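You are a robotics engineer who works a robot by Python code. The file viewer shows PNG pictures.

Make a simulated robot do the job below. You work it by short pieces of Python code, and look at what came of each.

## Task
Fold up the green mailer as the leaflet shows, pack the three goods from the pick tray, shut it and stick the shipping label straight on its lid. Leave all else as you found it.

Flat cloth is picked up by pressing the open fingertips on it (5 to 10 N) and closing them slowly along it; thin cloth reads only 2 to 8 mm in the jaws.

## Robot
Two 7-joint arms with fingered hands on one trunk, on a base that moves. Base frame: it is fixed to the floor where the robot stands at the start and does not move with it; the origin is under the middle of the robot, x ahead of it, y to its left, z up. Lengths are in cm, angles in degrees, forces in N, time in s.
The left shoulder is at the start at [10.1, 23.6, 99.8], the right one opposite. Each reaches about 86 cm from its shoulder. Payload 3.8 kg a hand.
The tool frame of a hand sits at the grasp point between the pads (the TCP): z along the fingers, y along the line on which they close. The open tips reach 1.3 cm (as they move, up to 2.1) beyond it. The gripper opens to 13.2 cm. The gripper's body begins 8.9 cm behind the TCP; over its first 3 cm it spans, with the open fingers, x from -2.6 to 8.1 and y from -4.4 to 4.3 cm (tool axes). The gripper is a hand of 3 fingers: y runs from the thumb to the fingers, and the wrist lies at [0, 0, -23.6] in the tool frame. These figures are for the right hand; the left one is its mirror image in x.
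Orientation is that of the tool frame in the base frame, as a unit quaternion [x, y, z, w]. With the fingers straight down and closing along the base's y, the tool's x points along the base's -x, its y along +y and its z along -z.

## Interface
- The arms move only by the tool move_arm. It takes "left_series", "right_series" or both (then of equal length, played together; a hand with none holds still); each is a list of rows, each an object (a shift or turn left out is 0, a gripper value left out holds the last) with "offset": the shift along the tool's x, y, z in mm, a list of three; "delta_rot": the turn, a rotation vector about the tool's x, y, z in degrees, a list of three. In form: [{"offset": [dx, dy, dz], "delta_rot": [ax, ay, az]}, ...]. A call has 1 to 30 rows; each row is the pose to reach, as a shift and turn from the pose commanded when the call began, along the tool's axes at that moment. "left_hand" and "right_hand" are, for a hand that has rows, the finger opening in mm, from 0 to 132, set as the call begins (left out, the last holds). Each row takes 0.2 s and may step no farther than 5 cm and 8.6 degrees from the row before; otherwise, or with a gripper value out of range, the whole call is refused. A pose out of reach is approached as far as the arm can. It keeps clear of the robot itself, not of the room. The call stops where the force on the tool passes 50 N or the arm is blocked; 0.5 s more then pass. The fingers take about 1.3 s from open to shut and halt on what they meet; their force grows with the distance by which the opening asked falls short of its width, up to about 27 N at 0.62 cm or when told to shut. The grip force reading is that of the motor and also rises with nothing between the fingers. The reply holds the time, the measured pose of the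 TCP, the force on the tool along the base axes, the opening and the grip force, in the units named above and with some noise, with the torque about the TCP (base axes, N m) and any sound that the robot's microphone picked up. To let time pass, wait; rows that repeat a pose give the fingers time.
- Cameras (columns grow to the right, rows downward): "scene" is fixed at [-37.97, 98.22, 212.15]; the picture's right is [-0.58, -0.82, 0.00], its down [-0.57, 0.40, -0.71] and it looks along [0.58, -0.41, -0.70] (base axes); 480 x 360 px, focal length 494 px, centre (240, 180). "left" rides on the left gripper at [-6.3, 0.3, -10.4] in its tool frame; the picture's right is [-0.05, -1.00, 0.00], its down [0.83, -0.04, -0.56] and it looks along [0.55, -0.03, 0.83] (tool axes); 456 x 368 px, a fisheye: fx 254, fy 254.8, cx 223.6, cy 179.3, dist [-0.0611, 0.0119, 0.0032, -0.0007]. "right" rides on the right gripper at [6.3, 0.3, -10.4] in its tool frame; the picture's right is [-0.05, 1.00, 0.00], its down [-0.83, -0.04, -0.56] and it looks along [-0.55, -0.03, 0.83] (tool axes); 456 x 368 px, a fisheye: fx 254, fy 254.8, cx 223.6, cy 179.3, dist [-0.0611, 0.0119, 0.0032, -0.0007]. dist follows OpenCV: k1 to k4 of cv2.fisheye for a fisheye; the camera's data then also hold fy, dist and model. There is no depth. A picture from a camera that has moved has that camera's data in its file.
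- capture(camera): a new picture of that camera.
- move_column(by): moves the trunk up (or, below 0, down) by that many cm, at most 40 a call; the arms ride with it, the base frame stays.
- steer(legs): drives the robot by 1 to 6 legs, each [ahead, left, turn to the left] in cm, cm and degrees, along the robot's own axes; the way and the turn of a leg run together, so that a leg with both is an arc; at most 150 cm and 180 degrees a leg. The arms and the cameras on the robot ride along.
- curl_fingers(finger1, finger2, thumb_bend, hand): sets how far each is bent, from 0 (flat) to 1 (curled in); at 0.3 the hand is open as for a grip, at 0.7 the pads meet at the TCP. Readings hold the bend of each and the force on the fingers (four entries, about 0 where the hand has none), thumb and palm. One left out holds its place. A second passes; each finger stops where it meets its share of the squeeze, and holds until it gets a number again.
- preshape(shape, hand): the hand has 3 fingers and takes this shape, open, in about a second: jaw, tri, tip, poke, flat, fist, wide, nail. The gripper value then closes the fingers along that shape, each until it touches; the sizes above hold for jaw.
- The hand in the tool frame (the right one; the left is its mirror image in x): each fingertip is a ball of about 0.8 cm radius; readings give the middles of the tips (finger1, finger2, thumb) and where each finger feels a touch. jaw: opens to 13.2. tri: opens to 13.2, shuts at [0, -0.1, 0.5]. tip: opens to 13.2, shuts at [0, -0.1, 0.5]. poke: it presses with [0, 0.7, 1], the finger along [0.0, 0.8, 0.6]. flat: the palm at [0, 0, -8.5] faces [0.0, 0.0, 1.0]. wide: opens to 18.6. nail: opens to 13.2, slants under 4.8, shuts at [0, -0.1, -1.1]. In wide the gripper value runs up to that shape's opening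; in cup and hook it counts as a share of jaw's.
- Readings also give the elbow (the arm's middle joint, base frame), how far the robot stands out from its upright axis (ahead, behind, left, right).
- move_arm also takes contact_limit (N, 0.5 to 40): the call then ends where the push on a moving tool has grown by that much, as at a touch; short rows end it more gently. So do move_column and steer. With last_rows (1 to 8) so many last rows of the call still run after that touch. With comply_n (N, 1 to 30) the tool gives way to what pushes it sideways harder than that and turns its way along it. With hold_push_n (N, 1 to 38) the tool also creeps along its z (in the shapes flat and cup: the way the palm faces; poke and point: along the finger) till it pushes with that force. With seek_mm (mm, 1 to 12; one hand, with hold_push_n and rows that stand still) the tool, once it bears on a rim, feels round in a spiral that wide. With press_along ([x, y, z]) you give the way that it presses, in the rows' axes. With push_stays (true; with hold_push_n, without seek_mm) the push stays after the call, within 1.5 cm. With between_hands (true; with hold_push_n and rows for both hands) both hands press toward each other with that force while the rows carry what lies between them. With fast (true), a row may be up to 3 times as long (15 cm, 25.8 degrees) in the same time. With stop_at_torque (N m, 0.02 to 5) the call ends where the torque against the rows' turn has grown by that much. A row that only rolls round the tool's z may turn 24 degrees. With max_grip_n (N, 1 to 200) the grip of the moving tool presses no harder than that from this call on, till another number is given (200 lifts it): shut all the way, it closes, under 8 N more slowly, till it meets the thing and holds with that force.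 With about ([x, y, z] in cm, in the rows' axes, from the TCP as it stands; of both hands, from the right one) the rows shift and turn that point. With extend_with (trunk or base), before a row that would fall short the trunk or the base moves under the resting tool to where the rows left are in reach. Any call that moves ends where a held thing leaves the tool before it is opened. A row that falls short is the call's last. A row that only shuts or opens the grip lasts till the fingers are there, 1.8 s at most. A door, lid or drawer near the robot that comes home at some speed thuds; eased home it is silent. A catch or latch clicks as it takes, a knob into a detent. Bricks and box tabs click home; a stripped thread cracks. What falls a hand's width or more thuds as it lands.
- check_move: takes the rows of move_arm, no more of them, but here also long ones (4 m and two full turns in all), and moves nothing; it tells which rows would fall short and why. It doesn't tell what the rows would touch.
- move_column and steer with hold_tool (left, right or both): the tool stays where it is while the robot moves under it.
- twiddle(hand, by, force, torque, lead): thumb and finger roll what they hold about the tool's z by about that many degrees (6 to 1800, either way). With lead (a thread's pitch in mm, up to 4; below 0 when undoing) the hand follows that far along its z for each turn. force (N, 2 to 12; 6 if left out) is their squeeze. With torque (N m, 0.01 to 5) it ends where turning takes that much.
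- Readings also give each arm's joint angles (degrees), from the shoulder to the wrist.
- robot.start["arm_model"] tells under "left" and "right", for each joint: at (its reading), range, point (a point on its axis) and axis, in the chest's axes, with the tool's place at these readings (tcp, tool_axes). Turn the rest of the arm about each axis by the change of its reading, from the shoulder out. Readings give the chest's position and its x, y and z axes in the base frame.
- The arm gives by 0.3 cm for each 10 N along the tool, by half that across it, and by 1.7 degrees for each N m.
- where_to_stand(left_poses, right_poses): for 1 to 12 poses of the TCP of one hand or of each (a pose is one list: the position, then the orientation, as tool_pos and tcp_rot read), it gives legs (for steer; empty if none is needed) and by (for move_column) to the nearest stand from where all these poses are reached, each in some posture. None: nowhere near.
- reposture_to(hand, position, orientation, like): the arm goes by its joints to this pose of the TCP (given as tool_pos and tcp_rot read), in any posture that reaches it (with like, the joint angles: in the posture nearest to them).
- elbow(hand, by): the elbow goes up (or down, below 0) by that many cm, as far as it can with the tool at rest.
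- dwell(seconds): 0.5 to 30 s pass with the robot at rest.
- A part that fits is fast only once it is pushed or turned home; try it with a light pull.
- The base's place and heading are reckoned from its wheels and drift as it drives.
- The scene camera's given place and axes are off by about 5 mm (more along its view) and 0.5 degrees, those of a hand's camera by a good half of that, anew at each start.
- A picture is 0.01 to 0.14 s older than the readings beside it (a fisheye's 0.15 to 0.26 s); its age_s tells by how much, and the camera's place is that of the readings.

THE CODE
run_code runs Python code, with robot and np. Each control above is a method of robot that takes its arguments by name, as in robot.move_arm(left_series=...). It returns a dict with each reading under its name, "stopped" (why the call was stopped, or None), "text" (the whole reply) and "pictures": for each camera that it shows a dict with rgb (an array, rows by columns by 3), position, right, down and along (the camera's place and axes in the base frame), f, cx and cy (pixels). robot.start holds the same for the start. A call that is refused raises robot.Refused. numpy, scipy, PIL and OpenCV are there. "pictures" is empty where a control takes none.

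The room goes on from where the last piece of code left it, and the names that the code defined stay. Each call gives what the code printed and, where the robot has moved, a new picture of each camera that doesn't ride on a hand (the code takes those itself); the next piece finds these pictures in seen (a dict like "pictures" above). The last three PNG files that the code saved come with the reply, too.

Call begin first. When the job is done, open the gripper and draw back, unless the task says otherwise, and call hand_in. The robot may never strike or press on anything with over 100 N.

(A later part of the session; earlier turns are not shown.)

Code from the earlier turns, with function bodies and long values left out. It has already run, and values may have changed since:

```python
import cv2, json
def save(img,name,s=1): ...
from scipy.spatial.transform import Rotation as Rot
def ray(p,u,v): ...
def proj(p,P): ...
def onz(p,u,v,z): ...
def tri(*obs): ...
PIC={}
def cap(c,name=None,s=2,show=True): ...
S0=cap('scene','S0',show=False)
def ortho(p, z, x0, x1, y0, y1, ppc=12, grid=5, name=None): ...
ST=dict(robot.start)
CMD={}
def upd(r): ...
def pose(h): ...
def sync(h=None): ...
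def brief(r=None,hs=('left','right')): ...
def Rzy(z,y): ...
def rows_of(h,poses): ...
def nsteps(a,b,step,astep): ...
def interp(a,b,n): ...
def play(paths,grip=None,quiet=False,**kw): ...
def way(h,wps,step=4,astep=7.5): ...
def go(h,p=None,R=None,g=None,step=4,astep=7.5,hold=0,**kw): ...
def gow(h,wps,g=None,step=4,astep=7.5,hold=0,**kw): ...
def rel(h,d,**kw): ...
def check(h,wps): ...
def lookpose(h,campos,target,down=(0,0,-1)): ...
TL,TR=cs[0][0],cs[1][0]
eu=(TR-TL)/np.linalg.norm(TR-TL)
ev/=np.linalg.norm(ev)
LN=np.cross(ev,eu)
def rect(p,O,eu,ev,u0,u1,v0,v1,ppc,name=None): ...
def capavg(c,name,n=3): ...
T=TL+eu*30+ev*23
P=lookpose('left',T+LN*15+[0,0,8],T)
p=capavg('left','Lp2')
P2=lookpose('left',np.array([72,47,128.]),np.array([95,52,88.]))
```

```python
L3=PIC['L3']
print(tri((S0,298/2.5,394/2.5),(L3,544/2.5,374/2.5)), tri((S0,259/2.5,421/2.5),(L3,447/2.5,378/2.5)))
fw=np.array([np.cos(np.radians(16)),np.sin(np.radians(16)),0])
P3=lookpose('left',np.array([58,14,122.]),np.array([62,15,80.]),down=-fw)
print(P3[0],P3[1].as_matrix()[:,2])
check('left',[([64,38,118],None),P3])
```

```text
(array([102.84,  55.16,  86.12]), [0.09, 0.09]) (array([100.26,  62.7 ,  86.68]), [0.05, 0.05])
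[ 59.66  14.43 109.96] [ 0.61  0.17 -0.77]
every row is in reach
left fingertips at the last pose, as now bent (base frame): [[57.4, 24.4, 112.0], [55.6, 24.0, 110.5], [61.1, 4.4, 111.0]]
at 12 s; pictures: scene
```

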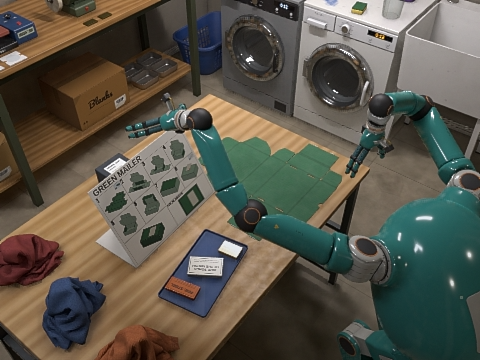

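```python
gow('left',[([64,38,118],None),P3],hold=2)
p=capavg('left','L4'); save(p['rgb'],'L4.png',2.5)
ortho(p,80,30,105,-30,50,13,5,'o1.png');
print(ST['text'])
```

```text
L p [59.61, 14.58, 109.85] z [ 0.61  0.17 -0.77] y [-0.24  0.97  0.03] F [0.6, -0.1, 0.2] w 18.52 g 0.1
t: 15.0
left_tool_pos: [59.61, 14.58, 109.85]
left_tcp_rot: [-0.109, 0.935, 0.054, 0.333]
left_force: [0.6, -0.1, 0.2]
left_mean force: [-0.06, -0.15, -0.14]
left_ft_torque: [0.01, 0.0, 0.01]
left_width: 18.52
left_grip_force: 0.1
left_shape: wide
left_bend: [0.03, 0.03, 0.0]
left_finger forces: [0.0, 0.0, 0.1, 0.0, 0.1, 0.1]
left_fingertips: [[-1.23, 10.12, -1.15], [1.18, 10.09, -1.16], [-0.01, -10.3, -1.64]]
left_joint angles: [147.0, 61.3, -70.7, 96.0, -100.2, 104.8, -14.9]
left_elbow: [35.32, 36.41, 116.88]
right_tool_pos: [36.62, -6.26, 101.43]
right_tcp_rot: [0.0, 1.0, 0.0, 0.001]
right_force: [0.3, 1.4, -0.7]
right_mean force: [0.25, 0.21, 0.44]
right_ft_torque: [0.01, 0.01, 0.02]
right_width: 13.21
right_grip_force: 0.0
right_shape: jaw
right_bend: [0.3, 0.3, 0.3]
right_finger forces: [0.1, 0.0, 0.0, 0.0, 0.0, 0.0]
right_fingertips: [[1.2, 7.4, 0.5], [-1.25, 7.38, 0.49], [0.0, -7.54, 0.4]]
right_joint angles: [132.5, 50.9, -46.5, 112.2, 120.3, -115.3, 11.9]
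right_elbow: [39.27, -32.64, 110.82]
left joints allow a turn about the tool's z of: [150.0, -190.0]
trunk travel left (down, up): [-30.0, 18.2]
robot x, y, heading: [-0.22, 0.09, 0.0]
stands out: [62.4, 29.0, 43.1, 39.6]
chest position: [5.38, 0.02, 100.13]
chest axes: [[0.8429, -0.0001, -0.5381], [-0.0001, 1.0, -0.0003], [0.5381, 0.0003, 0.8429]]
at 15 s; pictures: scene, L4.png, o1.png
```

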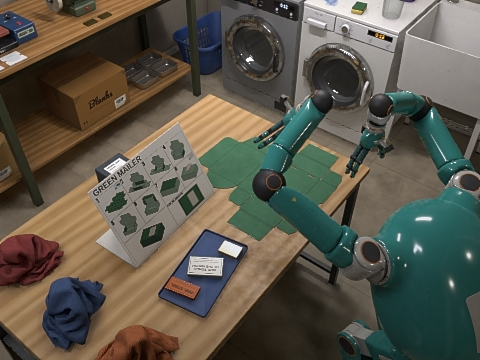

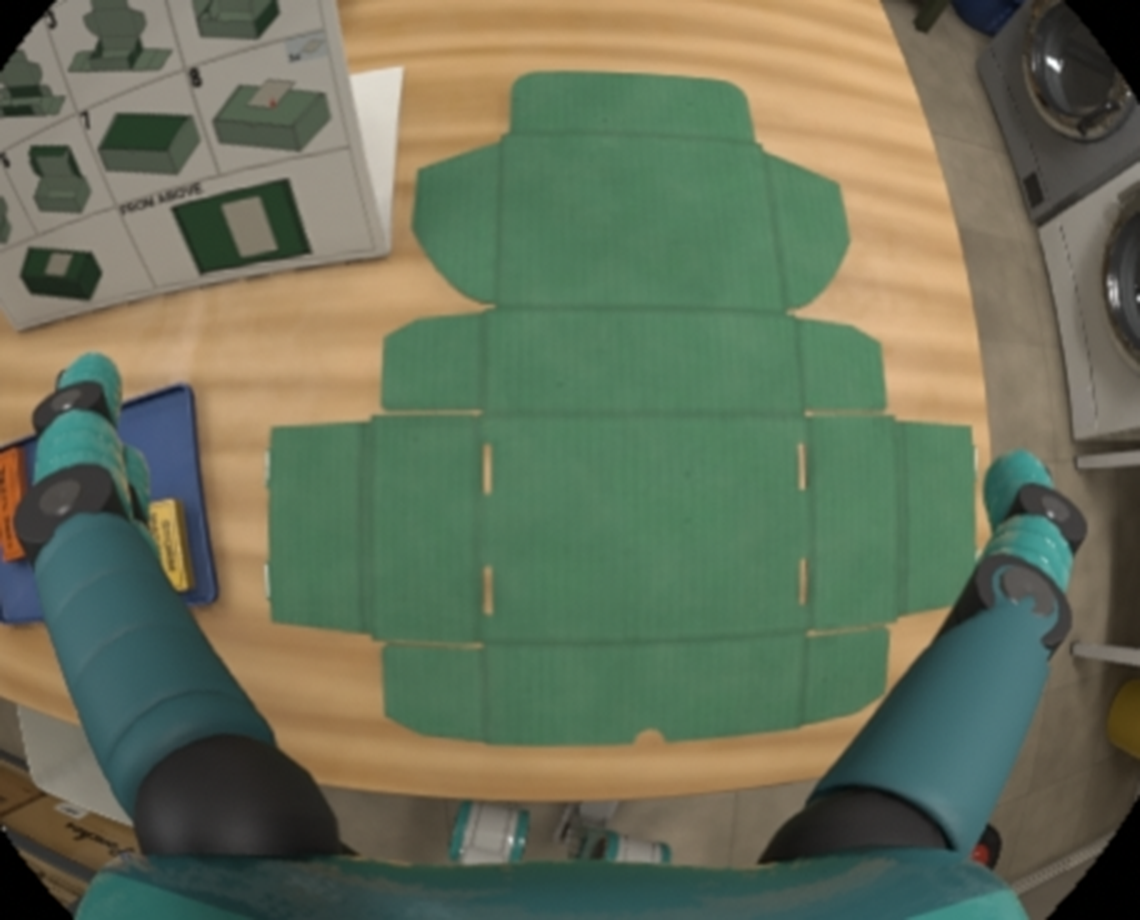

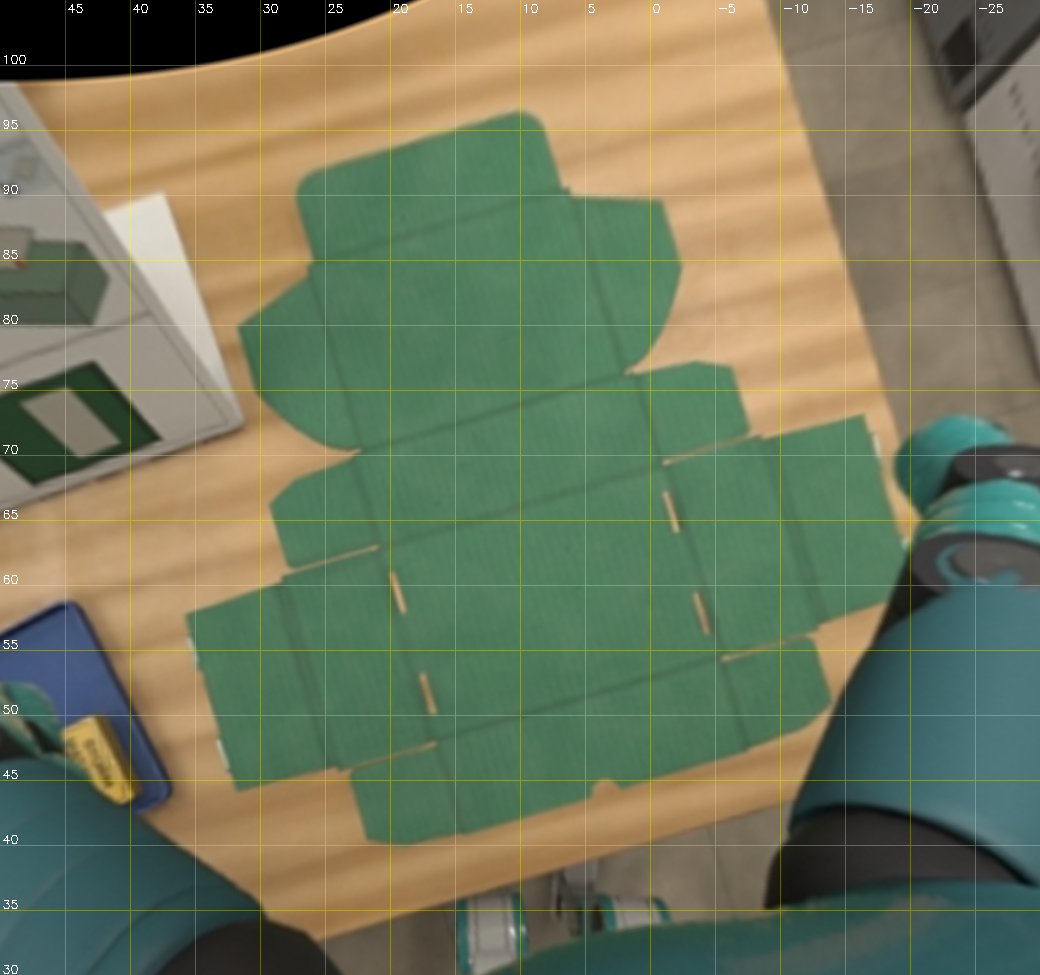

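```python
r=upd(robot.steer(legs=[[0,0,16.7],[0,-9.3,0]])); sync(); print(r['text'])
p=capavg('left','L5'); save(p['rgb'],'L5.png',2)
```

```text
t: 17.7
left_tool_pos: [55.59, 22.15, 109.91]
left_tcp_rot: [-0.243, 0.909, 0.102, 0.322]
left_force: [-0.6, -0.2, 0.1]
left_ft_torque: [0.01, 0.03, -0.01]
left_width: 18.52
left_grip_force: 0.0
left_shape: wide
left_bend: [0.03, 0.03, 0.0]
left_finger forces: [0.1, 0.0, 0.1, 0.0, 0.0, 0.1]
left_fingertips: [[-1.23, 10.12, -1.15], [1.18, 10.09, -1.16], [-0.01, -10.3, -1.64]]
left_joint angles: [147.0, 61.4, -70.6, 96.1, -100.2, 104.7, -14.9]
left_elbow: [26.21, 36.19, 116.97]
right_tool_pos: [39.63, -4.61, 101.44]
right_tcp_rot: [-0.144, 0.99, 0.0, 0.0]
right_force: [0.0, -0.4, 0.7]
right_ft_torque: [0.05, -0.03, 0.06]
right_width: 13.21
right_grip_force: 0.1
right_shape: jaw
right_bend: [0.3, 0.3, 0.3]
right_finger forces: [0.0, 0.0, 0.1, 0.0, 0.0, 0.0]
right_fingertips: [[1.2, 7.4, 0.5], [-1.25, 7.38, 0.49], [0.0, -7.54, 0.4]]
right_joint angles: [132.5, 50.9, -46.5, 112.2, 120.3, -115.2, 11.9]
right_elbow: [50.08, -28.56, 110.96]
trunk travel left (down, up): [-29.9, 18.2]
robot x, y, heading: [2.92, -9.14, 16.6]
stands out: [62.4, 29.0, 43.1, 39.6]
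chest position: [7.96, -7.37, 100.12]
chest axes: [[0.8071, 0.2429, -0.5381], [-0.288, 0.9576, 0.0003], [0.5154, 0.1548, 0.8429]]
at 18 s; pictures: scene, L5.png
```

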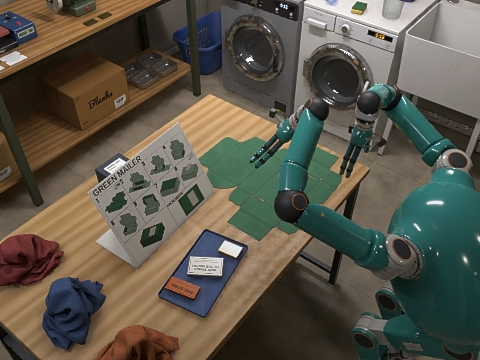

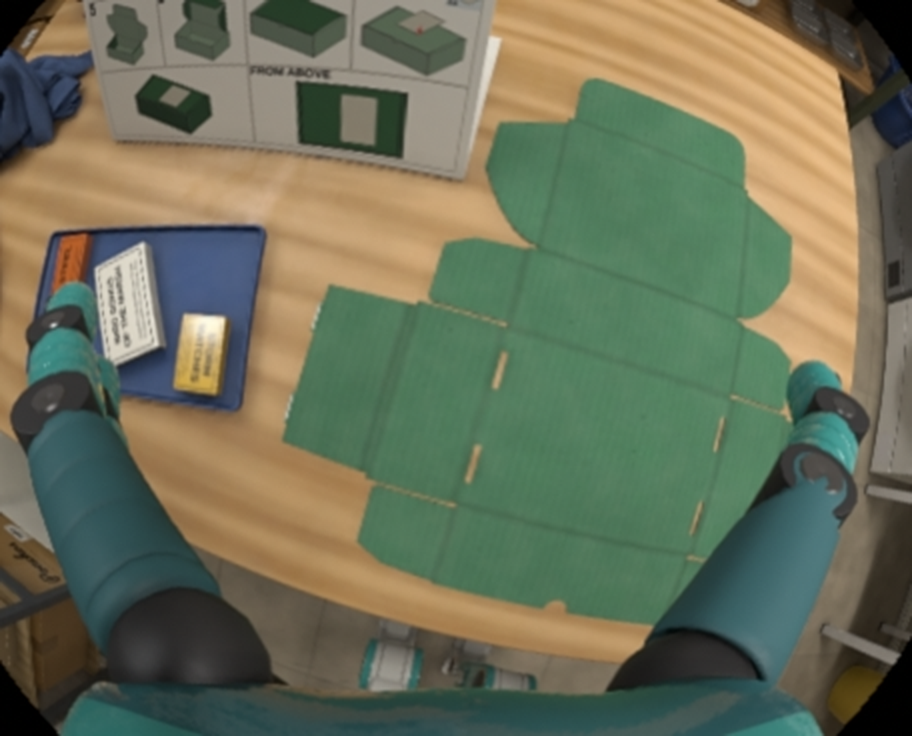

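```python
WO=np.array([58.5,7.8,80.0]); WR=Rot.from_euler('z',16.7,degrees=True)
def toW(p): return WR.inv().apply(np.array(p,float)-WO)
def toB(p): return WR.apply(np.array(p,float))+WO
def pose(h,r=None):
    r=r or ST
    return toW(r[h+'_tool_pos']),WR.inv()*Rot.from_quat(r[h+'_tcp_rot'])
def force(h,r=None):
    r=r or ST
    return WR.inv().apply(r.get(h+'_mean force') or r[h+'_force'])
def upd(r):
    if 'left_tool_pos' in r or 'right_tool_pos' in r:
        for k in list(ST):
            if 'mean force' in k or 'touch' in k: del ST[k]
    for k,v in r.items():
        if k not in('pictures',): ST[k]=v
    return r
def tips(h):
    p,R=pose(h); return p+R.apply(np.array(ST[h+'_fingertips']))
def brief(r=None,hs=('left','right')):
    r=r or ST
    for h in hs:
        if h+'_tool_pos' in r:
            p,R=pose(h,r);R=R.as_matrix()
            print(h[0].upper(),'p',p,'z',R[:,2],'y',R[:,1],'F',force(h,r).round(1),'w',r[h+'_width'],'g',r[h+'_grip_force'],'ff',r[h+'_finger forces'])
    for k in r:
        if 'sound' in k or 'heard' in k or 'touch' in k: print('  ',k,r[k])
    if r.get('stopped'): print('STOPPED:',r['stopped'])
def picW(p):
    if p.get('W'): return p
    q=dict(p); q['position']=toW(p['position'])
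    for k in('right','down','along'): q[k]=WR.inv().apply(p[k])
    q['W']=True; return q
for k in PIC: PIC[k]=picW(PIC[k])
def cap(c,name=None,s=2,show=True,n=1):
    ps=[robot.capture(camera=c)['pictures'][c] for i in range(n)]
    p=dict(ps[-1])
    if n>1:
        p['rgb']=np.mean([q['rgb'] for q in ps],0).round().astype(np.uint8)
        for k in('position','right','down','along'): p[k]=np.mean([q[k] for q in ps],0)
    p=picW(p); PIC[name or c]=p
    if show: save(p['rgb'],(name or c)+'.png',s)
    return p
sync(); brief()
print(toW([*ST['robot x, y, heading'][:2],80]))
P=lookpose('left',np.array([-3,0,36.]),np.array([2,0,0.]),down=(-1,0,0))
check('left',[P]);print(P[0])
```

```text
L p [ 1.34 14.58 29.91] z [ 0.61  0.17 -0.77] y [-0.24  0.97  0.03] F [-0.1 -0.1 -0.1] w 18.52 g 0.0 ff [0.1, 0.0, 0.1, 0.0, 0.0, 0.1]
R p [-21.64  -6.46  21.44] z [ 0.  0. -1.] y [0. 1. 0.] F [0.3 0.1 0.4] w 13.21 g 0.1 ff [0.0, 0.0, 0.1, 0.0, 0.0, 0.0]
[-58.1   -0.25   0.  ]
every row is in reach
left fingertips at the last pose, as now bent (base frame): [[55.3, 17.4, 106.1], [53.6, 17.0, 104.5], [59.2, -2.6, 105.0]]
[-0.81 -0.   24.04]
at 18 s; pictures: scene
```

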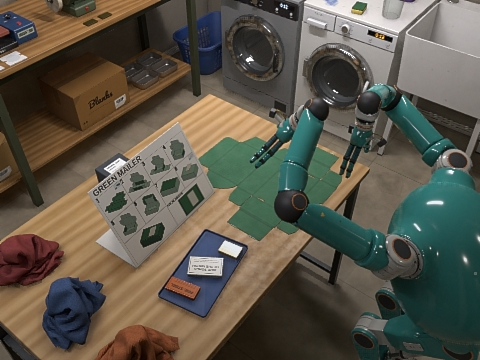

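```python
go('right',[-16,-26,22])
go('left',*P,hold=2)
p=cap('left','L6',n=3,show=False)
ortho(p,0,-22,42,-34,34,16,5,'o1.png');
p=cap('right','R6',n=3,s=2)
```

```text
R p [-15.89 -25.93  22.1 ] z [ 0.  0. -1.] y [0. 1. 0.] F [-0.5  0.1 -0.4] w 13.21 g 0.0 ff [0.1, 0.0, 0.0, 0.1, 0.0, 0.1]
L p [-0.8   0.07 24.03] z [ 0.67 -0.01 -0.74] y [0.04 1.   0.03] F [-0.  -0.2 -0.6] w 18.52 g 0.1 ff [0.0, 0.0, 0.1, 0.0, 0.1, 0.0]
at 21 s; pictures: scene, o1.png, R6.png
```

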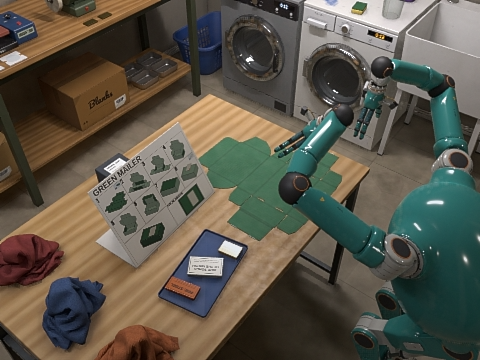

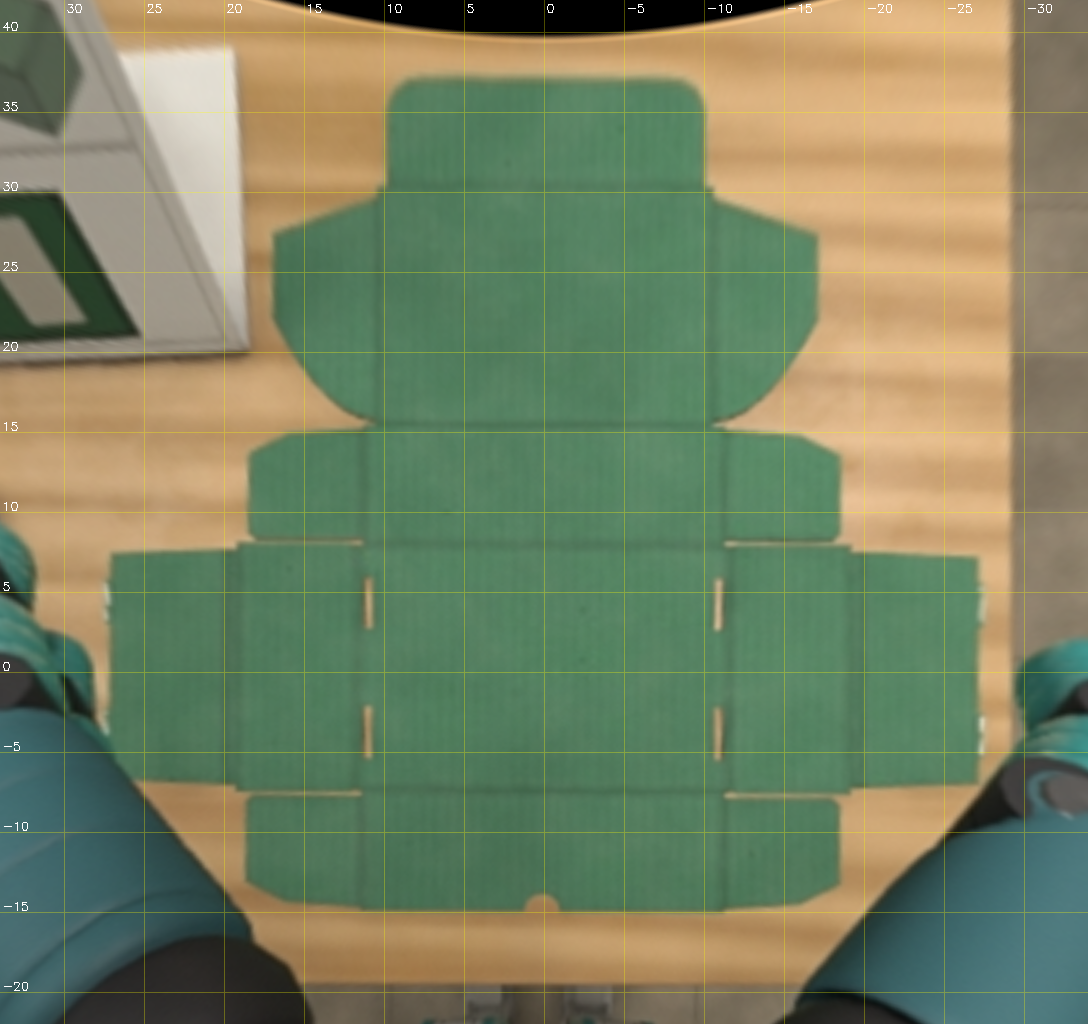

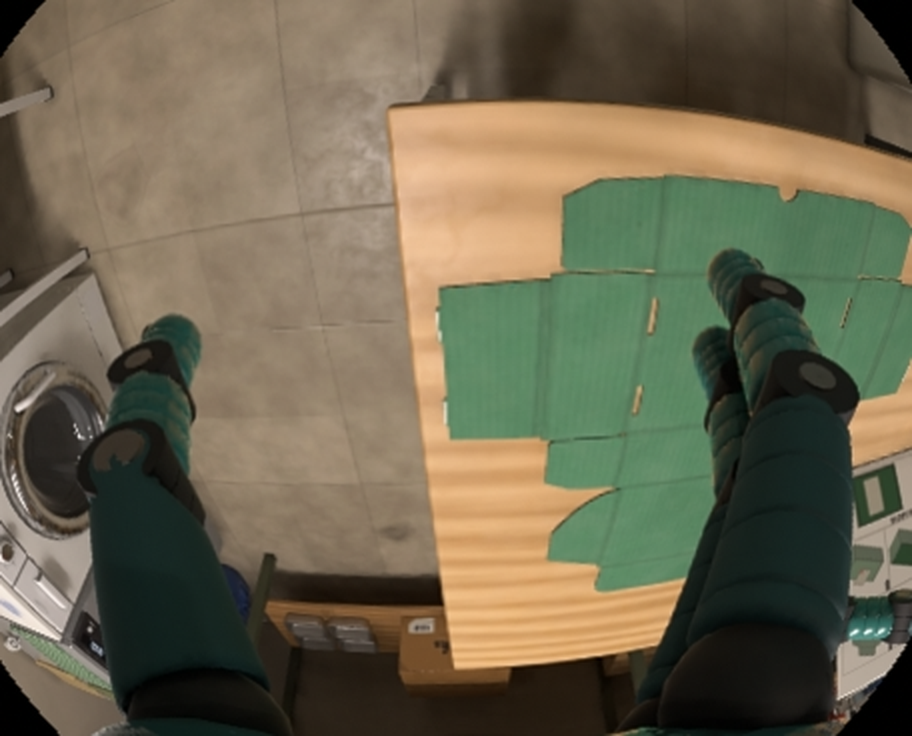

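```python
def grip(h,g,**kw): return play({h:[CMD[h]]*kw.pop('n',1)},{h:g},**kw)
def shape(h,s):
    return upd(robot.preshape(shape=s,hand=h))
shape('right','nail'); print(ST['right_fingertips'],ST['right_bend'])
ims=[]
for g in (70,48,30,0):
    grip('right',g,n=2,quiet=True); print(g,ST['right_fingertips'],ST['right_bend'],ST['right_width'])
    ims.append(cap('right',show=False,n=2)['rgb'][90:290,70:390])
save(np.vstack([np.hstack(ims[:2]),np.hstack(ims[2:])]),'a.png',2)
```

```text
[[1.2, 7.4, 0.5], [-1.25, 7.38, 0.49], [0.0, -7.54, 0.4]] [0.3, 0.3, 0.3]
70 [[1.18, 4.24, 0.43], [-1.19, 4.21, 0.43], [0.03, -4.41, 0.36]] [0.49, 0.49, 0.47] 7.04
48 [[1.18, 3.14, -1.06], [-1.15, 3.17, -1.04], [0.06, -3.25, -1.12]] [0.59, 0.59, 0.42] 4.89
30 [[1.2, 2.3, -1.1], [-1.28, 2.38, -1.17], [0.03, -2.48, -1.16]] [0.66, 0.66, 0.49] 2.9
0 [[1.13, 0.0, -1.34], [-1.19, -0.04, -1.31], [-0.04, -0.31, -1.55]] [0.79, 0.79, 0.91] 0.0
at 29 s; pictures: scene, a.png
```

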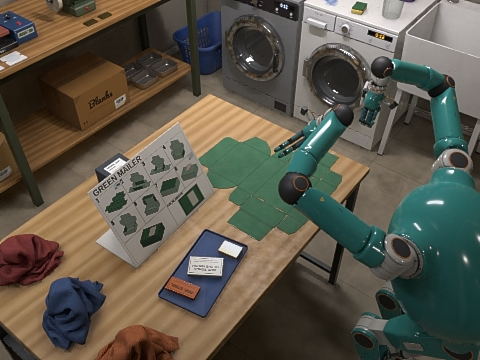

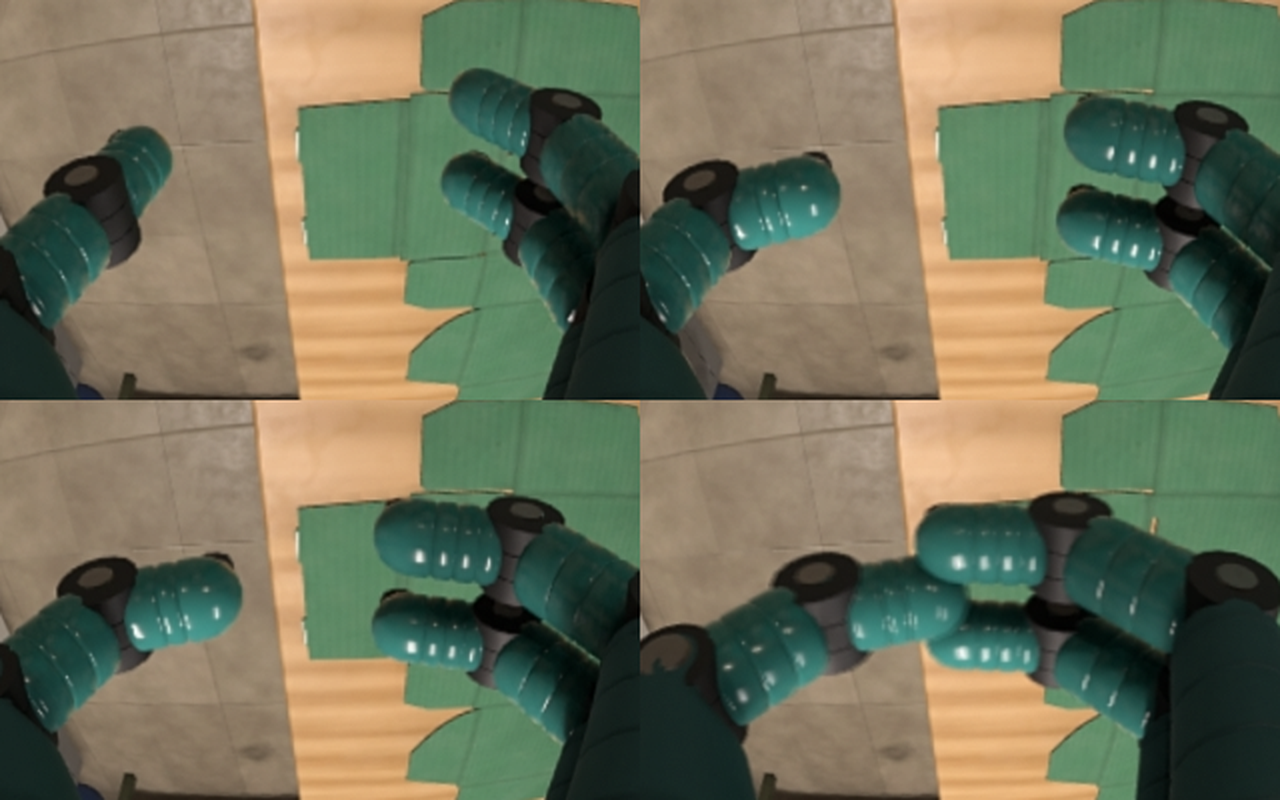

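```python
DOWN=lambda a: Rzy((0,0,-1),(np.cos(np.radians(a)),np.sin(np.radians(a)),0))  # fingers side at heading a
shape('right','jaw'); grip('right',20,quiet=True); print(ST['right_fingertips'])
go('right',[-13,-24,4],DOWN(90),hold=1)
r=go('right',[-13,-24,-0.5],step=0.15,contact_limit=2.0)
print(r['text']); print(tips('right'))
```

```text
[[1.13, 1.78, 0.46], [-1.2, 1.76, 0.5], [0.05, -2.03, 0.43]]
R p [-12.99 -23.91   4.04] z [ 0.  0. -1.] y [0. 1. 0.] F [-0.4  0.7  0.1] w 1.94 g 0.0 ff [0.1, 0.1, 0.0, 0.1, 0.0, 0.0]
  [right off by 2.10 cm 0.1 deg] t: 40.6
R p [-12.81 -23.8    1.58] z [ 0.  0. -1.] y [0. 1. 0.] F [-0.6 -0.1  0.3] w 1.94 g 0.1 ff [0.1, 0.0, 0.0, 0.0, 0.4, 0.0]
   right_touch [None, None, [0.01, -2.26, 1.52]]
STOPPED: stopped in row 19 (right hand): the force on the tool changed by as much as was asked; the commanded pose now lies on the row's line, as far along as the tool got
t: 40.6
left_tool_pos: [57.72, 7.64, 104.03]
left_tcp_rot: [-0.112, 0.927, 0.059, 0.353]
left_force: [-0.3, -1.4, 1.0]
left_ft_torque: [0.0, -0.01, 0.02]
left_width: 18.52
left_grip_force: 0.0
left_shape: wide
left_bend: [0.03, 0.03, 0.0]
left_finger forces: [0.1, 0.0, 0.0, 0.0, 0.0, 0.0]
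left_fingertips: [[-1.23, 10.12, -1.15], [1.18, 10.09, -1.16], [-0.01, -10.3, -1.64]]
left_joint angles: [143.3, 47.3, -70.4, 101.0, -105.3, 96.7, -10.1]
left_elbow: [31.57, 30.14, 115.35]
right_tool_pos: [53.07, -18.68, 81.58]
right_tcp_rot: [-0.144, 0.99, 0.0, 0.0]
right_force: [-0.5, -0.3, 0.3]
right_ft_torque: [0.0, -0.01, -0.02]
right_width: 1.94
right_grip_force: 0.1
right_shape: jaw
right_bend: [0.64, 0.64, 0.64]
right_finger forces: [0.1, 0.0, 0.0, 0.0, 0.4, 0.0]
right_fingertips: [[1.13, 1.78, 0.46], [-1.2, 1.76, 0.5], [-0.02, -1.92, 0.34]]
right_touch: [-, -, [0.01, -2.26, 1.52]]
right_joint angles: [115.0, 85.6, -74.1, 121.8, 100.0, -86.8, -27.1]
right_elbow: [44.86, -47.65, 106.34]
right joints allow a turn about the tool's z of: [200.0, -140.0]
trunk travel left (down, up): [-30.0, 18.2]
robot x, y, heading: [2.93, -9.17, 16.6]
stands out: [59.2, 28.9, 35.0, 55.9]
chest position: [8.08, -7.36, 100.25]
chest axes: [[0.8074, 0.2428, -0.5377], [-0.288, 0.9576, 0.0], [0.5149, 0.1549, 0.8431]]
stopped in row 19 (right hand): the force on the tool changed by as much as was asked; the commanded pose now lies on the row's line, as far along as the tool got
[[-13.94 -22.02   1.12]
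 [-11.61 -22.05   1.08]
 [-12.8  -25.72   1.24]]
at 41 s; pictures: scene
```

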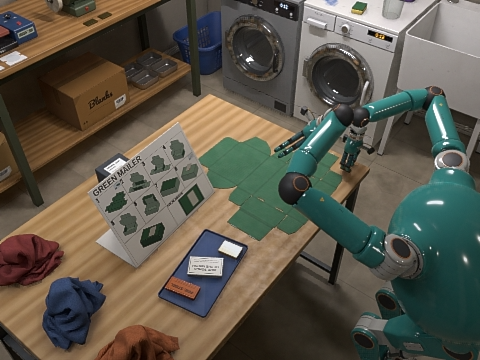

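```python
rel('right',[0,0,8])
PR=(np.array([-6,-14,12.]),DOWN(0))
PL=lookpose('left',np.array([-6,16,22.]),np.array([-6,-14,17.]),down=(0,0,1))
PL2=lookpose('left',np.array([-6,16,26.]),np.array([-6,-14,15.]),down=(0,0,-1))
PL3=lookpose('left',np.array([-6,16,20.]),np.array([-6,-14,17.]),down=(1,0,0))
PL4=lookpose('left',np.array([-6,16,20.]),np.array([-6,-14,17.]),down=(-1,0,0))
check('right',[PR]);check('right',[(PR[0],DOWN(180))])
for P in(PL,PL2,PL3,PL4):
    print(P[0],P[1].as_matrix()[:,2]); check('left',[P])
```

```text
R p [-12.97 -23.72   9.54] z [ 0.  0. -1.] y [0. 1. 0.] F [-0.1  0.2 -0.1] w 1.94 g 0.1 ff [0.1, 0.0, 0.1, 0.0, 0.0, 0.0]
every row is in reach
right fingertips at the last pose, as now bent (base frame): [[58.0, -5.7, 91.4], [58.7, -8.0, 91.4], [54.8, -7.9, 91.5]]
every row is in reach
right fingertips at the last pose, as now bent (base frame): [[55.3, -9.1, 91.4], [54.5, -6.8, 91.4], [58.4, -6.8, 91.5]]
[-6.    4.1  19.48] [ 0.   -0.73 -0.68]
every row is in reach
left fingertips at the last pose, as now bent (base frame): [[41.4, 9.2, 99.0], [41.8, 7.6, 100.8], [61.1, 13.8, 101.1]]
[-6.    4.41 22.31] [-0.   -0.97  0.23]
every row is in reach
left fingertips at the last pose, as now bent (base frame): [[60.7, 14.7, 103.8], [61.0, 14.2, 101.5], [41.3, 8.9, 101.4]]
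[-6.53  3.91 18.79] [-0.56 -0.83 -0.08]
every row is in reach
left fingertips at the last pose, as now bent (base frame): [[50.1, 10.4, 109.0], [52.4, 9.7, 109.0], [51.9, 12.1, 88.8]]
[-5.47  3.91 18.79] [ 0.56 -0.83 -0.08]
every row is in reach
left fingertips at the last pose, as now bent (base frame): [[52.1, 13.1, 89.0], [50.6, 11.3, 88.8], [50.8, 9.7, 109.1]]
at 41 s; pictures: scene
```

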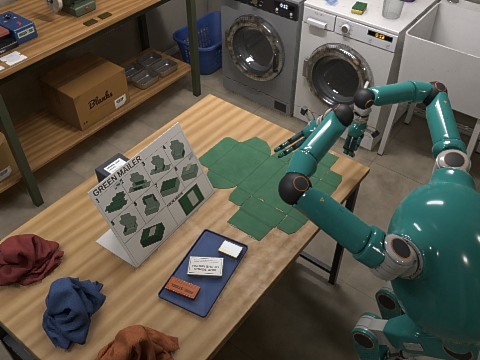

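```python
PL=lookpose('left',np.array([-6,14,19.]),np.array([-6,-8,18.]),down=(0,0,1))
go('left',*PL)
go('right',[-6,-8,12],DOWN(180),hold=1)
def profile(h='right',cam='left',ppc=22):
    p=cap(cam,show=False,n=2); P,R=pose(h); M=R.as_matrix()
    im=np.ascontiguousarray(rect(p,P,-M[:,1],M[:,2],-9,9,-16,3,ppc))
    ov=im.copy()
    for k in range(-8,9,2): cv2.line(ov,(int((k+9)*ppc),0),(int((k+9)*ppc),im.shape[0]),(255,255,0),1)
    for k in range(-16,3,2): cv2.line(ov,(0,int((k+16)*ppc)),(im.shape[1],int((k+16)*ppc)),(255,255,0) if k else (255,0,0),1)
    return cv2.addWeighted(ov,0.3,im,0.7,0)
ims=[]
grip('right',0,quiet=True); ims.append(profile()); print(ST['right_fingertips'])
grip('right',50,quiet=True); ims.append(profile()); print(ST['right_fingertips'])
shape('right','nail');grip('right',40,quiet=True); ims.append(profile()); print(ST['right_fingertips'])
upd(robot.curl_fingers(thumb_bend=0.0,hand='right')); ims.append(profile()); print(ST['right_fingertips'])
shape('right','poke'); ims.append(profile()); print(ST['right_fingertips'])
shape('right','flat'); ims.append(profile()); print(ST['right_fingertips'])
save(np.vstack([np.hstack(ims[:3]),np.hstack(ims[3:])]),'a.png',1)
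```

```text
L p [-5.84  2.13 17.93] z [ 0.01 -0.81 -0.59] y [-1.    0.03 -0.05] F [-0.3  0.4 -1. ] w 18.52 g 0.1 ff [0.0, 0.0, 0.1, 0.0, 0.2, 0.0]
R p [-6.29 -7.99 11.86] z [ 0. -0. -1.] y [-1.   -0.01 -0.  ] F [-0.3 -0.3 -0.6] w 1.94 g 0.0 ff [0.1, 0.0, 0.1, 0.1, 0.0, 0.0]
[[1.24, 0.36, 0.42], [-1.16, 0.35, 0.43], [-0.02, -0.19, 0.15]]
[[1.26, 3.24, 0.55], [-1.21, 3.3, 0.53], [0.02, -3.39, 0.35]]
[[1.21, 2.83, -1.09], [-1.13, 2.8, -1.15], [0.02, -2.87, -1.18]]
[[1.21, 2.83, -1.09], [-1.13, 2.8, -1.15], [-0.02, -8.17, -0.35]]
[[1.26, 1.55, -1.75], [-1.19, 1.52, -1.87], [0.03, 2.69, -1.44]]
[[1.16, 1.2, 1.29], [-1.14, 1.29, 1.38], [0.0, 2.18, 0.19]]
at 58 s; pictures: scene, a.png
```

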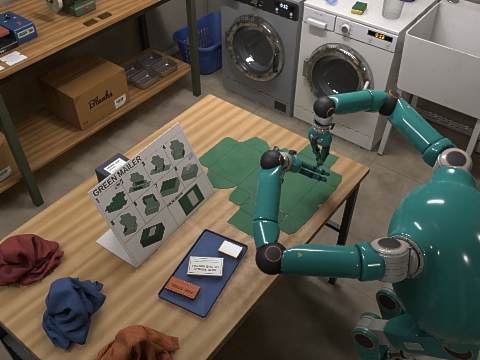

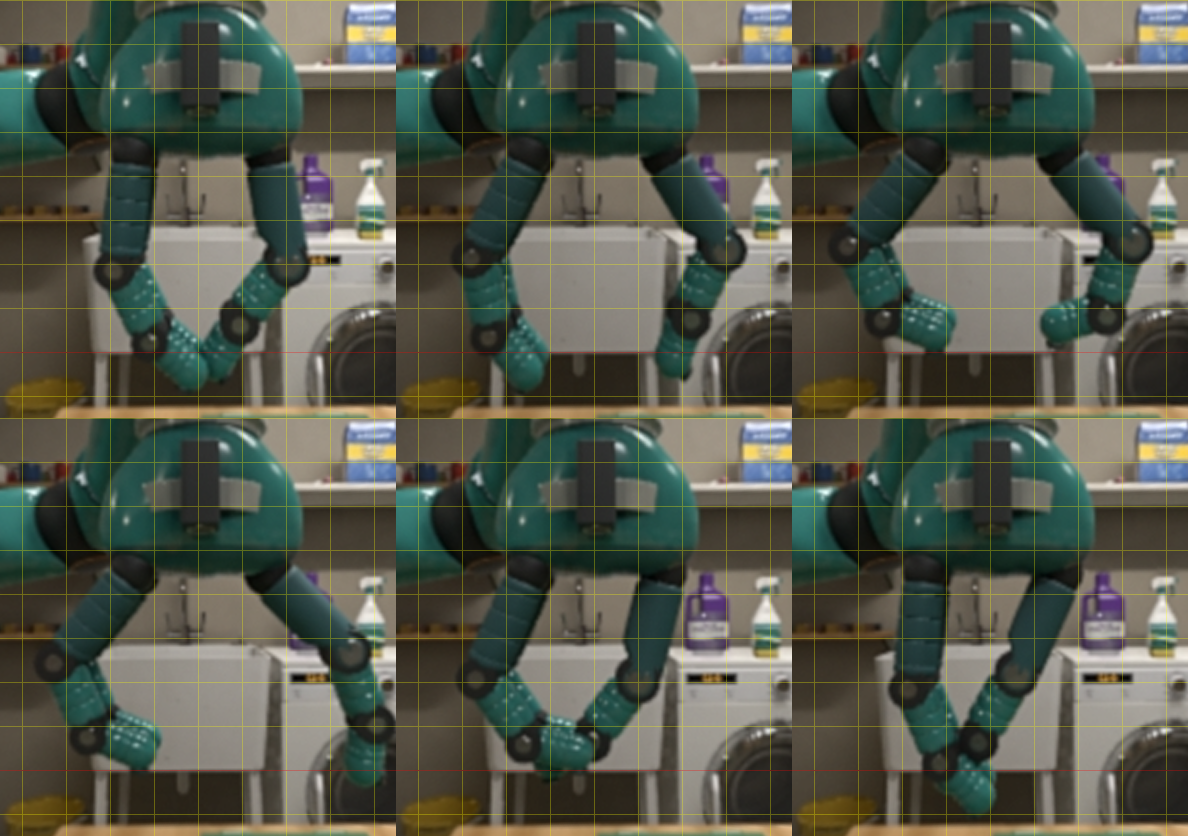

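```python
shape('right','jaw'); grip('right',80,quiet=True); print(ST['right_fingertips'])
go('right',[-13,-8,9],DOWN(180))
shape('right','nail'); grip('right',47,quiet=True); print(ST['right_fingertips'])
shape('left','jaw'); grip('left',14,quiet=True); print(ST['left_fingertips'])
def tilt(R,axis,deg): return Rot.from_rotvec(np.radians(deg)*np.array(axis,float))*R
RL=tilt(DOWN(180),(1,0,0),-20); print(RL.as_matrix())
go('left',[0.5,6.5,5],RL,hold=1)
r=go('left',[0.5,6.5,0.5],step=0.3,contact_limit=3.0)
print(tips('left'))
```

```text
[[1.27, 4.61, 0.49], [-1.17, 4.69, 0.54], [0.01, -4.84, 0.39]]
R p [-13.2   -8.04   8.97] z [ 0. -0. -1.] y [-1.   -0.01 -0.  ] F [-0.5 -0.  -0.3] w 7.83 g 0.0 ff [0.0, 0.0, 0.0, 0.0, 0.0, 0.0]
[[1.18, 3.1, -1.04], [-1.15, 3.08, -1.11], [-0.04, -3.27, -1.14]]
[[-1.2, 1.32, 0.48], [1.2, 1.32, 0.5], [-0.01, -1.53, 0.22]]
[[-0.   -1.    0.  ]
 [-0.94  0.   -0.34]
 [ 0.34 -0.   -0.94]]
L p [0.77 6.6  5.23] z [ 0.01 -0.34 -0.94] y [-1.   -0.   -0.01] F [-0.8  0.1 -0.4] w 1.36 g 0.0 ff [0.1, 0.1, 0.0, 0.0, 0.1, 0.0]
  [left off by 1.72 cm 0.4 deg] t: 72.7
L p [0.58 6.53 2.22] z [ 0.01 -0.34 -0.94] y [-1.   -0.   -0.01] F [-0.4  0.1  0.2] w 1.39 g 0.0 ff [0.8, 0.0, 0.0, 0.1, 0.1, 0.0]
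   left_touch [[-1.57, 1.29, 1.34], None, None]
STOPPED: stopped in row 12 (left hand): the force on the tool changed by as much as was asked; the commanded pose now lies on the row's line, as far along as the tool got
[[-0.84  7.41  1.34]
 [-0.9   5.24  2.13]
 [ 2.2   6.36  1.82]]
at 73 s; pictures: scene
```

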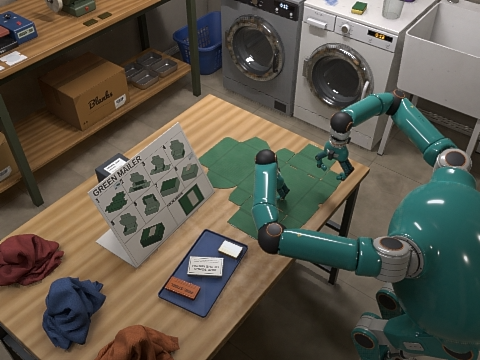

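```python
def press(h,n,d=(0,0,-1),rows=4,stay=True,**kw):
    R=CMD[h][1]
    if stay: kw['push_stays']=True
    return play({h:[CMD[h]]*rows},hold_push_n=n,press_along=R.inv().apply(np.array(d,float)).tolist(),**kw)
r=press('left',10,rows=6); print(tips('left')); print(r['text'][-400:])
RR=tilt(DOWN(180),(0,1,0),-4); print(RR.as_matrix())
go('right',[-13.6,-5,2],RR,hold=1)
r=go('right',[-13.6,-5,-0.5],step=0.25,contact_limit=2.0)
print(tips('right'))
cap('left',s=2);cap('right',s=2);
```

```text
[left off by 0.05 cm 0.3 deg] t: 74.0
L p [0.58 6.51 2.17] z [ 0.   -0.35 -0.94] y [-1. -0. -0.] F [-1.9  0.6  8.5] w 1.39 g 0.1 ff [10.5, 0.0, 0.1, 0.1, 0.0, 0.1]
   left_touch [[-1.62, 1.3, 1.33], None, None]
[[-0.8   7.38  1.34]
 [-0.89  5.22  2.09]
 [ 2.21  6.34  1.76]]
es: [123.2, 57.6, -64.6, 111.7, 103.9, -99.6, -96.3]
right_elbow: [50.5, -32.92, 107.14]
left joints allow a turn about the tool's z of: [220.0, -120.0]
trunk travel left (down, up): [-30.4, 17.7]
robot x, y, heading: [2.93, -9.17, 16.6]
stands out: [64.8, 28.9, 44.2, 43.2]
chest position: [7.87, -7.4, 100.55]
chest axes: [[0.8101, 0.2437, -0.5332], [-0.2881, 0.9576, 0.0], [0.5106, 0.1536, 0.846]]
[[-0.   -1.    0.07]
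 [-1.    0.    0.  ]
 [-0.   -0.07 -1.  ]]
R p [-13.76  -5.02   1.89] z [ 0.07 -0.   -1.  ] y [-1.   -0.   -0.07] F [-0.5 -0.9 -0.7] w 4.49 g 0.1 ff [0.1, 0.0, 0.1, 0.1, 0.1, 0.0]
   left_touch [[-1.67, 1.28, 1.41], None, None]
  [right off by 0.56 cm 0.3 deg] t: 78.1
R p [-13.62  -5.09   0.05] z [ 0.07 -0.   -1.  ] y [-1.   -0.   -0.07] F [ 1.2 -0.1  0.4] w 4.45 g 0.1 ff [0.8, 0.0, 0.1, 0.0, 0.1, 0.1]
   left_touch [[-1.61, 1.36, 1.35], None, None]
   right_touch [[1.06, 2.79, -0.26], None, None]
STOPPED: stopped in row 10 (right hand): the force on the tool changed by as much as was asked; the commanded pose now lies on the row's line, as far along as the tool got
[[-16.98  -6.26   0.87]
 [-16.77  -3.95   0.94]
 [-10.49  -5.14   1.5 ]]
at 78 s; pictures: scene, left.png, right.png
```

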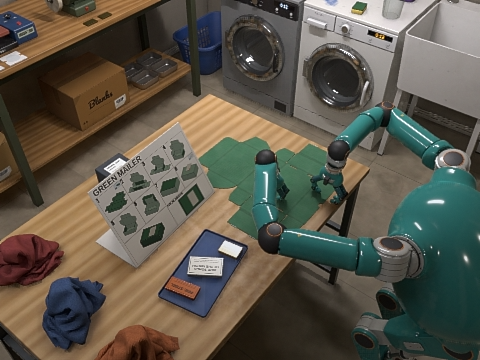

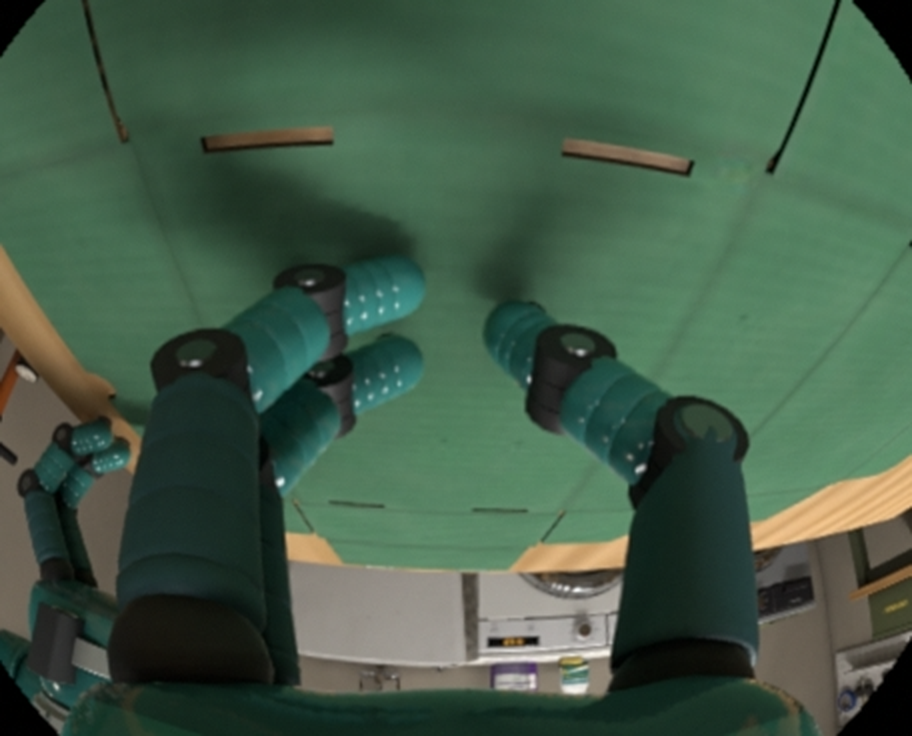

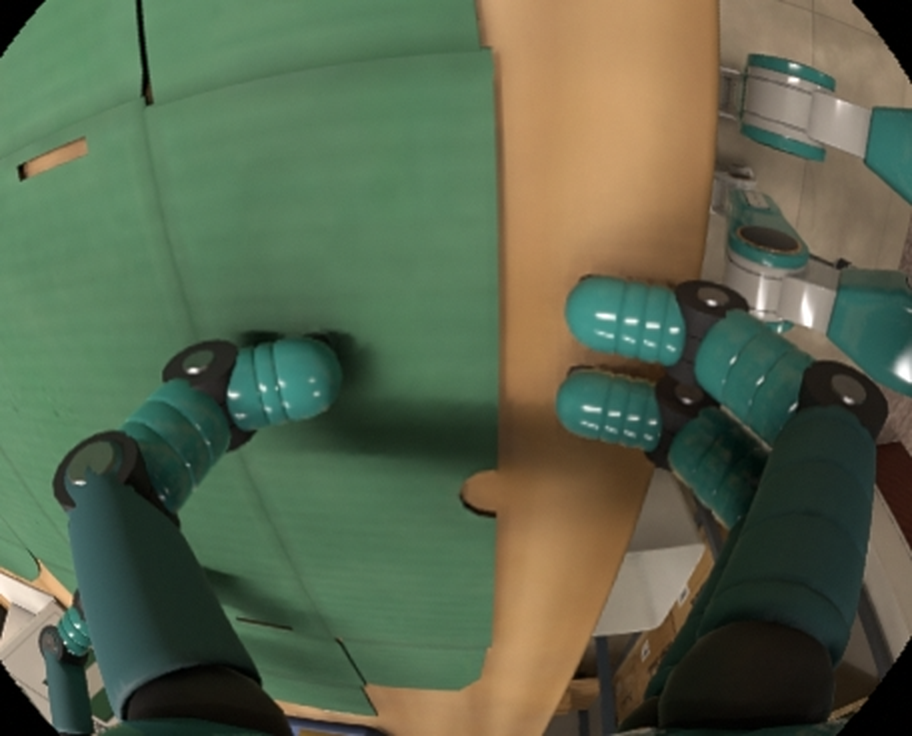

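```python
def touchW(h):
    p,R=pose(h); t=ST.get(h+'_touch')
    return [None if x is None else (p+R.apply(x)).round(2) for x in t] if t else None
def brief(r=None,hs=('left','right')):
    r=r or ST
    for h in hs:
        if h+'_tool_pos' in r:
            p,R=pose(h,r);R=R.as_matrix()
            print(h[0].upper(),'p',p,'z',R[:,2],'y',R[:,1],'F',force(h,r).round(1),'w',r[h+'_width'],'ff',r[h+'_finger forces'][:2]+r[h+'_finger forces'][4:],'T',touchW(h))
    known=('stopped','text','t','pictures','trunk travel left (down, up)','robot x, y, heading','stands out','chest position','chest axes','arm_model')
    for k in r:
        if not(k.startswith('left') or k.startswith('right') or k in known): print('  **',k,r[k])
    for l in r['text'].split('\n'):
        if any(w in l for w in('click','thud','sound','heard','crack')): print('  ***',l)
    if r.get('stopped'): print('STOPPED:',r['stopped'][:150])
def play(paths,grip=None,quiet=False,**kw):
    n=len(next(iter(paths.values())))
    for i in range(0,n,30):
        a={}
        for h,ps in paths.items():
            a[h+'_series']=rows_of(h,ps[i:i+30])
            if grip and h in grip and grip[h] is not None: a[h+'_hand']=grip[h]
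        r=upd(robot.move_arm(**a,**kw))
        short=False
        for h,ps in paths.items():
            e=ps[i:i+30][-1]
            CMD[h]=(np.array(e[0],float),e[1])
            m=pose(h)
            err=np.linalg.norm(m[0]-e[0]); ae=np.degrees((m[1].inv()*e[1]).magnitude())
            if r['stopped'] or err>1.0 or ae>4 or 'hold_push_n' in kw or 'comply_n' in kw:
                if (err>1.0 or ae>4) and not r['stopped']:
                    print('  [%s off by %.2f cm %.1f deg] %s'%(h,err,ae,r['text'].split('\n')[-1][:300]))
                    if not('hold_push_n' in kw or 'comply_n' in kw): short=True
                sync(h)
        if i+30<n or quiet:
            for l in r['text'].split('\n'):
                if any(w in l for w in('click','thud','sound','heard','crack')): print('  ***',l)
        if r['stopped'] or short: break
    if not quiet or r['stopped']: brief(r,list(paths))
    return r
for dx in (1.2,0.4,0.3,0.3):
    r=play({'right':way('right',[CMD['right'][0]+[dx,0,0]],step=0.3)+[(CMD['right'][0]+[dx,0,0],CMD['right'][1])]*2},hold_push_n=2,press_along=CMD['right'][1].inv().apply([0,0,-1.]).tolist())
cap('right',s=2);
```

```text
R p [-12.55  -4.98  -0.06] z [ 0.07 -0.   -1.  ] y [-1.   -0.   -0.07] F [-0.2  0.2  1.5] w 4.45 ff [1.4, 0.0, 0.0, 0.1] T [array([-15.29,  -6.09,   0.08]), None, None]
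R p [-12.16  -5.08  -0.14] z [ 0.07 -0.   -1.  ] y [-1.   -0.   -0.07] F [-0.9  0.2  2. ] w 4.46 ff [2.1, 1.0, 0.0, 0.1] T [array([-15.  ,  -6.18,  -0.1 ]), array([-14.82,  -3.67,  -0.  ]), None]
R p [-12.    -5.1    0.11] z [ 0.07 -0.   -1.  ] y [-1.   -0.   -0.07] F [-3.7 -0.9  3.4] w 4.55 ff [2.6, 1.9, 0.0, 0.0] T [array([-14.83,  -6.3 ,   0.34]), array([-14.8 ,  -3.95,   0.28]), None]
R p [-11.74  -5.08   0.1 ] z [ 0.07 -0.   -1.  ] y [-1.   -0.   -0.07] F [-5.2 -1.5  3.3] w 4.48 ff [3.5, 3.0, 0.0, 0.0] T [array([-14.53,  -6.16,   0.33]), array([-14.69,  -3.85,   0.3 ]), None]
at 83 s; pictures: scene, right.png
```

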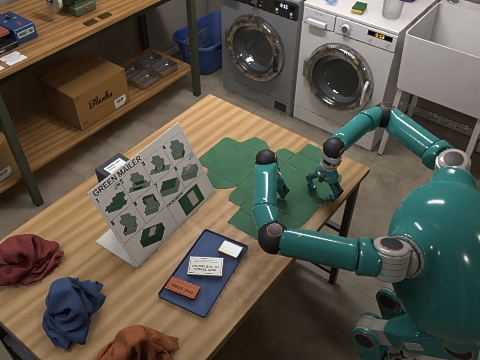

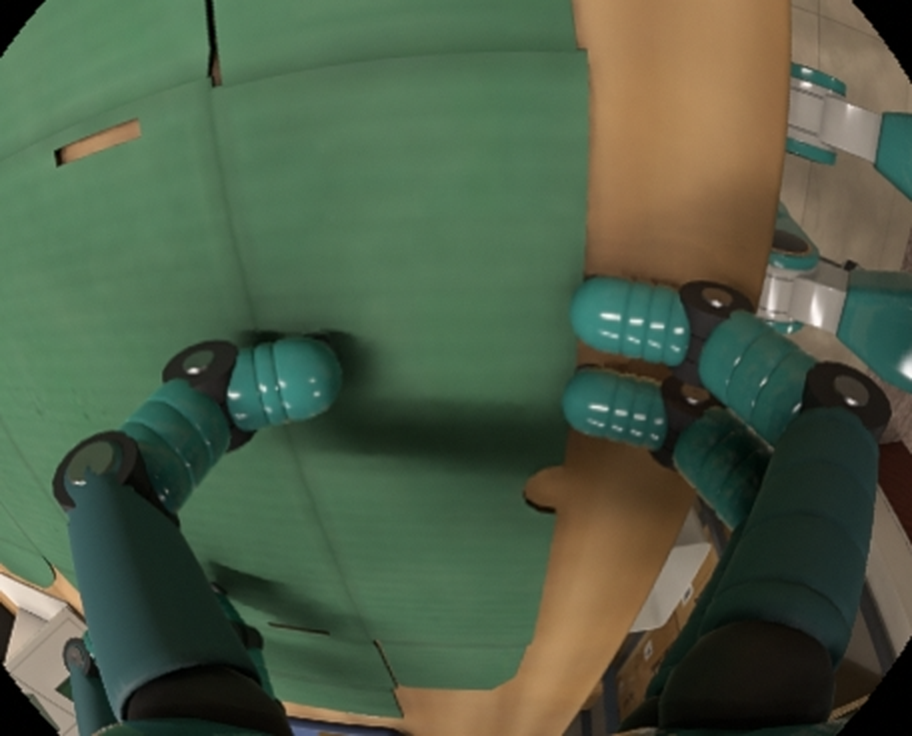

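```python
print(tips('right'))
P0,R0_=CMD['right']
def arcF(th,r=7.15,c=(-7.5,0.3)):
    t=np.radians(th); return np.array([c[0]-r*np.cos(t),0,c[1]+r*np.sin(t)])
ps=[(P0+arcF(t)-arcF(0),R0_) for t in (2,4,7,10,13,15,15,15)]
r=play({'right':ps})
print(tips('right'))
cap('right',s=2);cap('left',s=2);
```

```text
[[-14.98  -6.29   0.98]
 [-15.12  -3.9    0.97]
 [ -8.61  -5.12   1.53]]
R p [-11.28  -4.96   1.91] z [ 0.07 -0.   -1.  ] y [-1.   -0.   -0.07] F [-0.2  0.5  0.2] w 4.48 ff [0.0, 0.0, 0.0, 0.0] T None
[[-14.52  -6.17   2.76]
 [-14.45  -3.77   2.79]
 [ -8.16  -5.     3.36]]
at 85 s; pictures: scene, right.png, left.png
```

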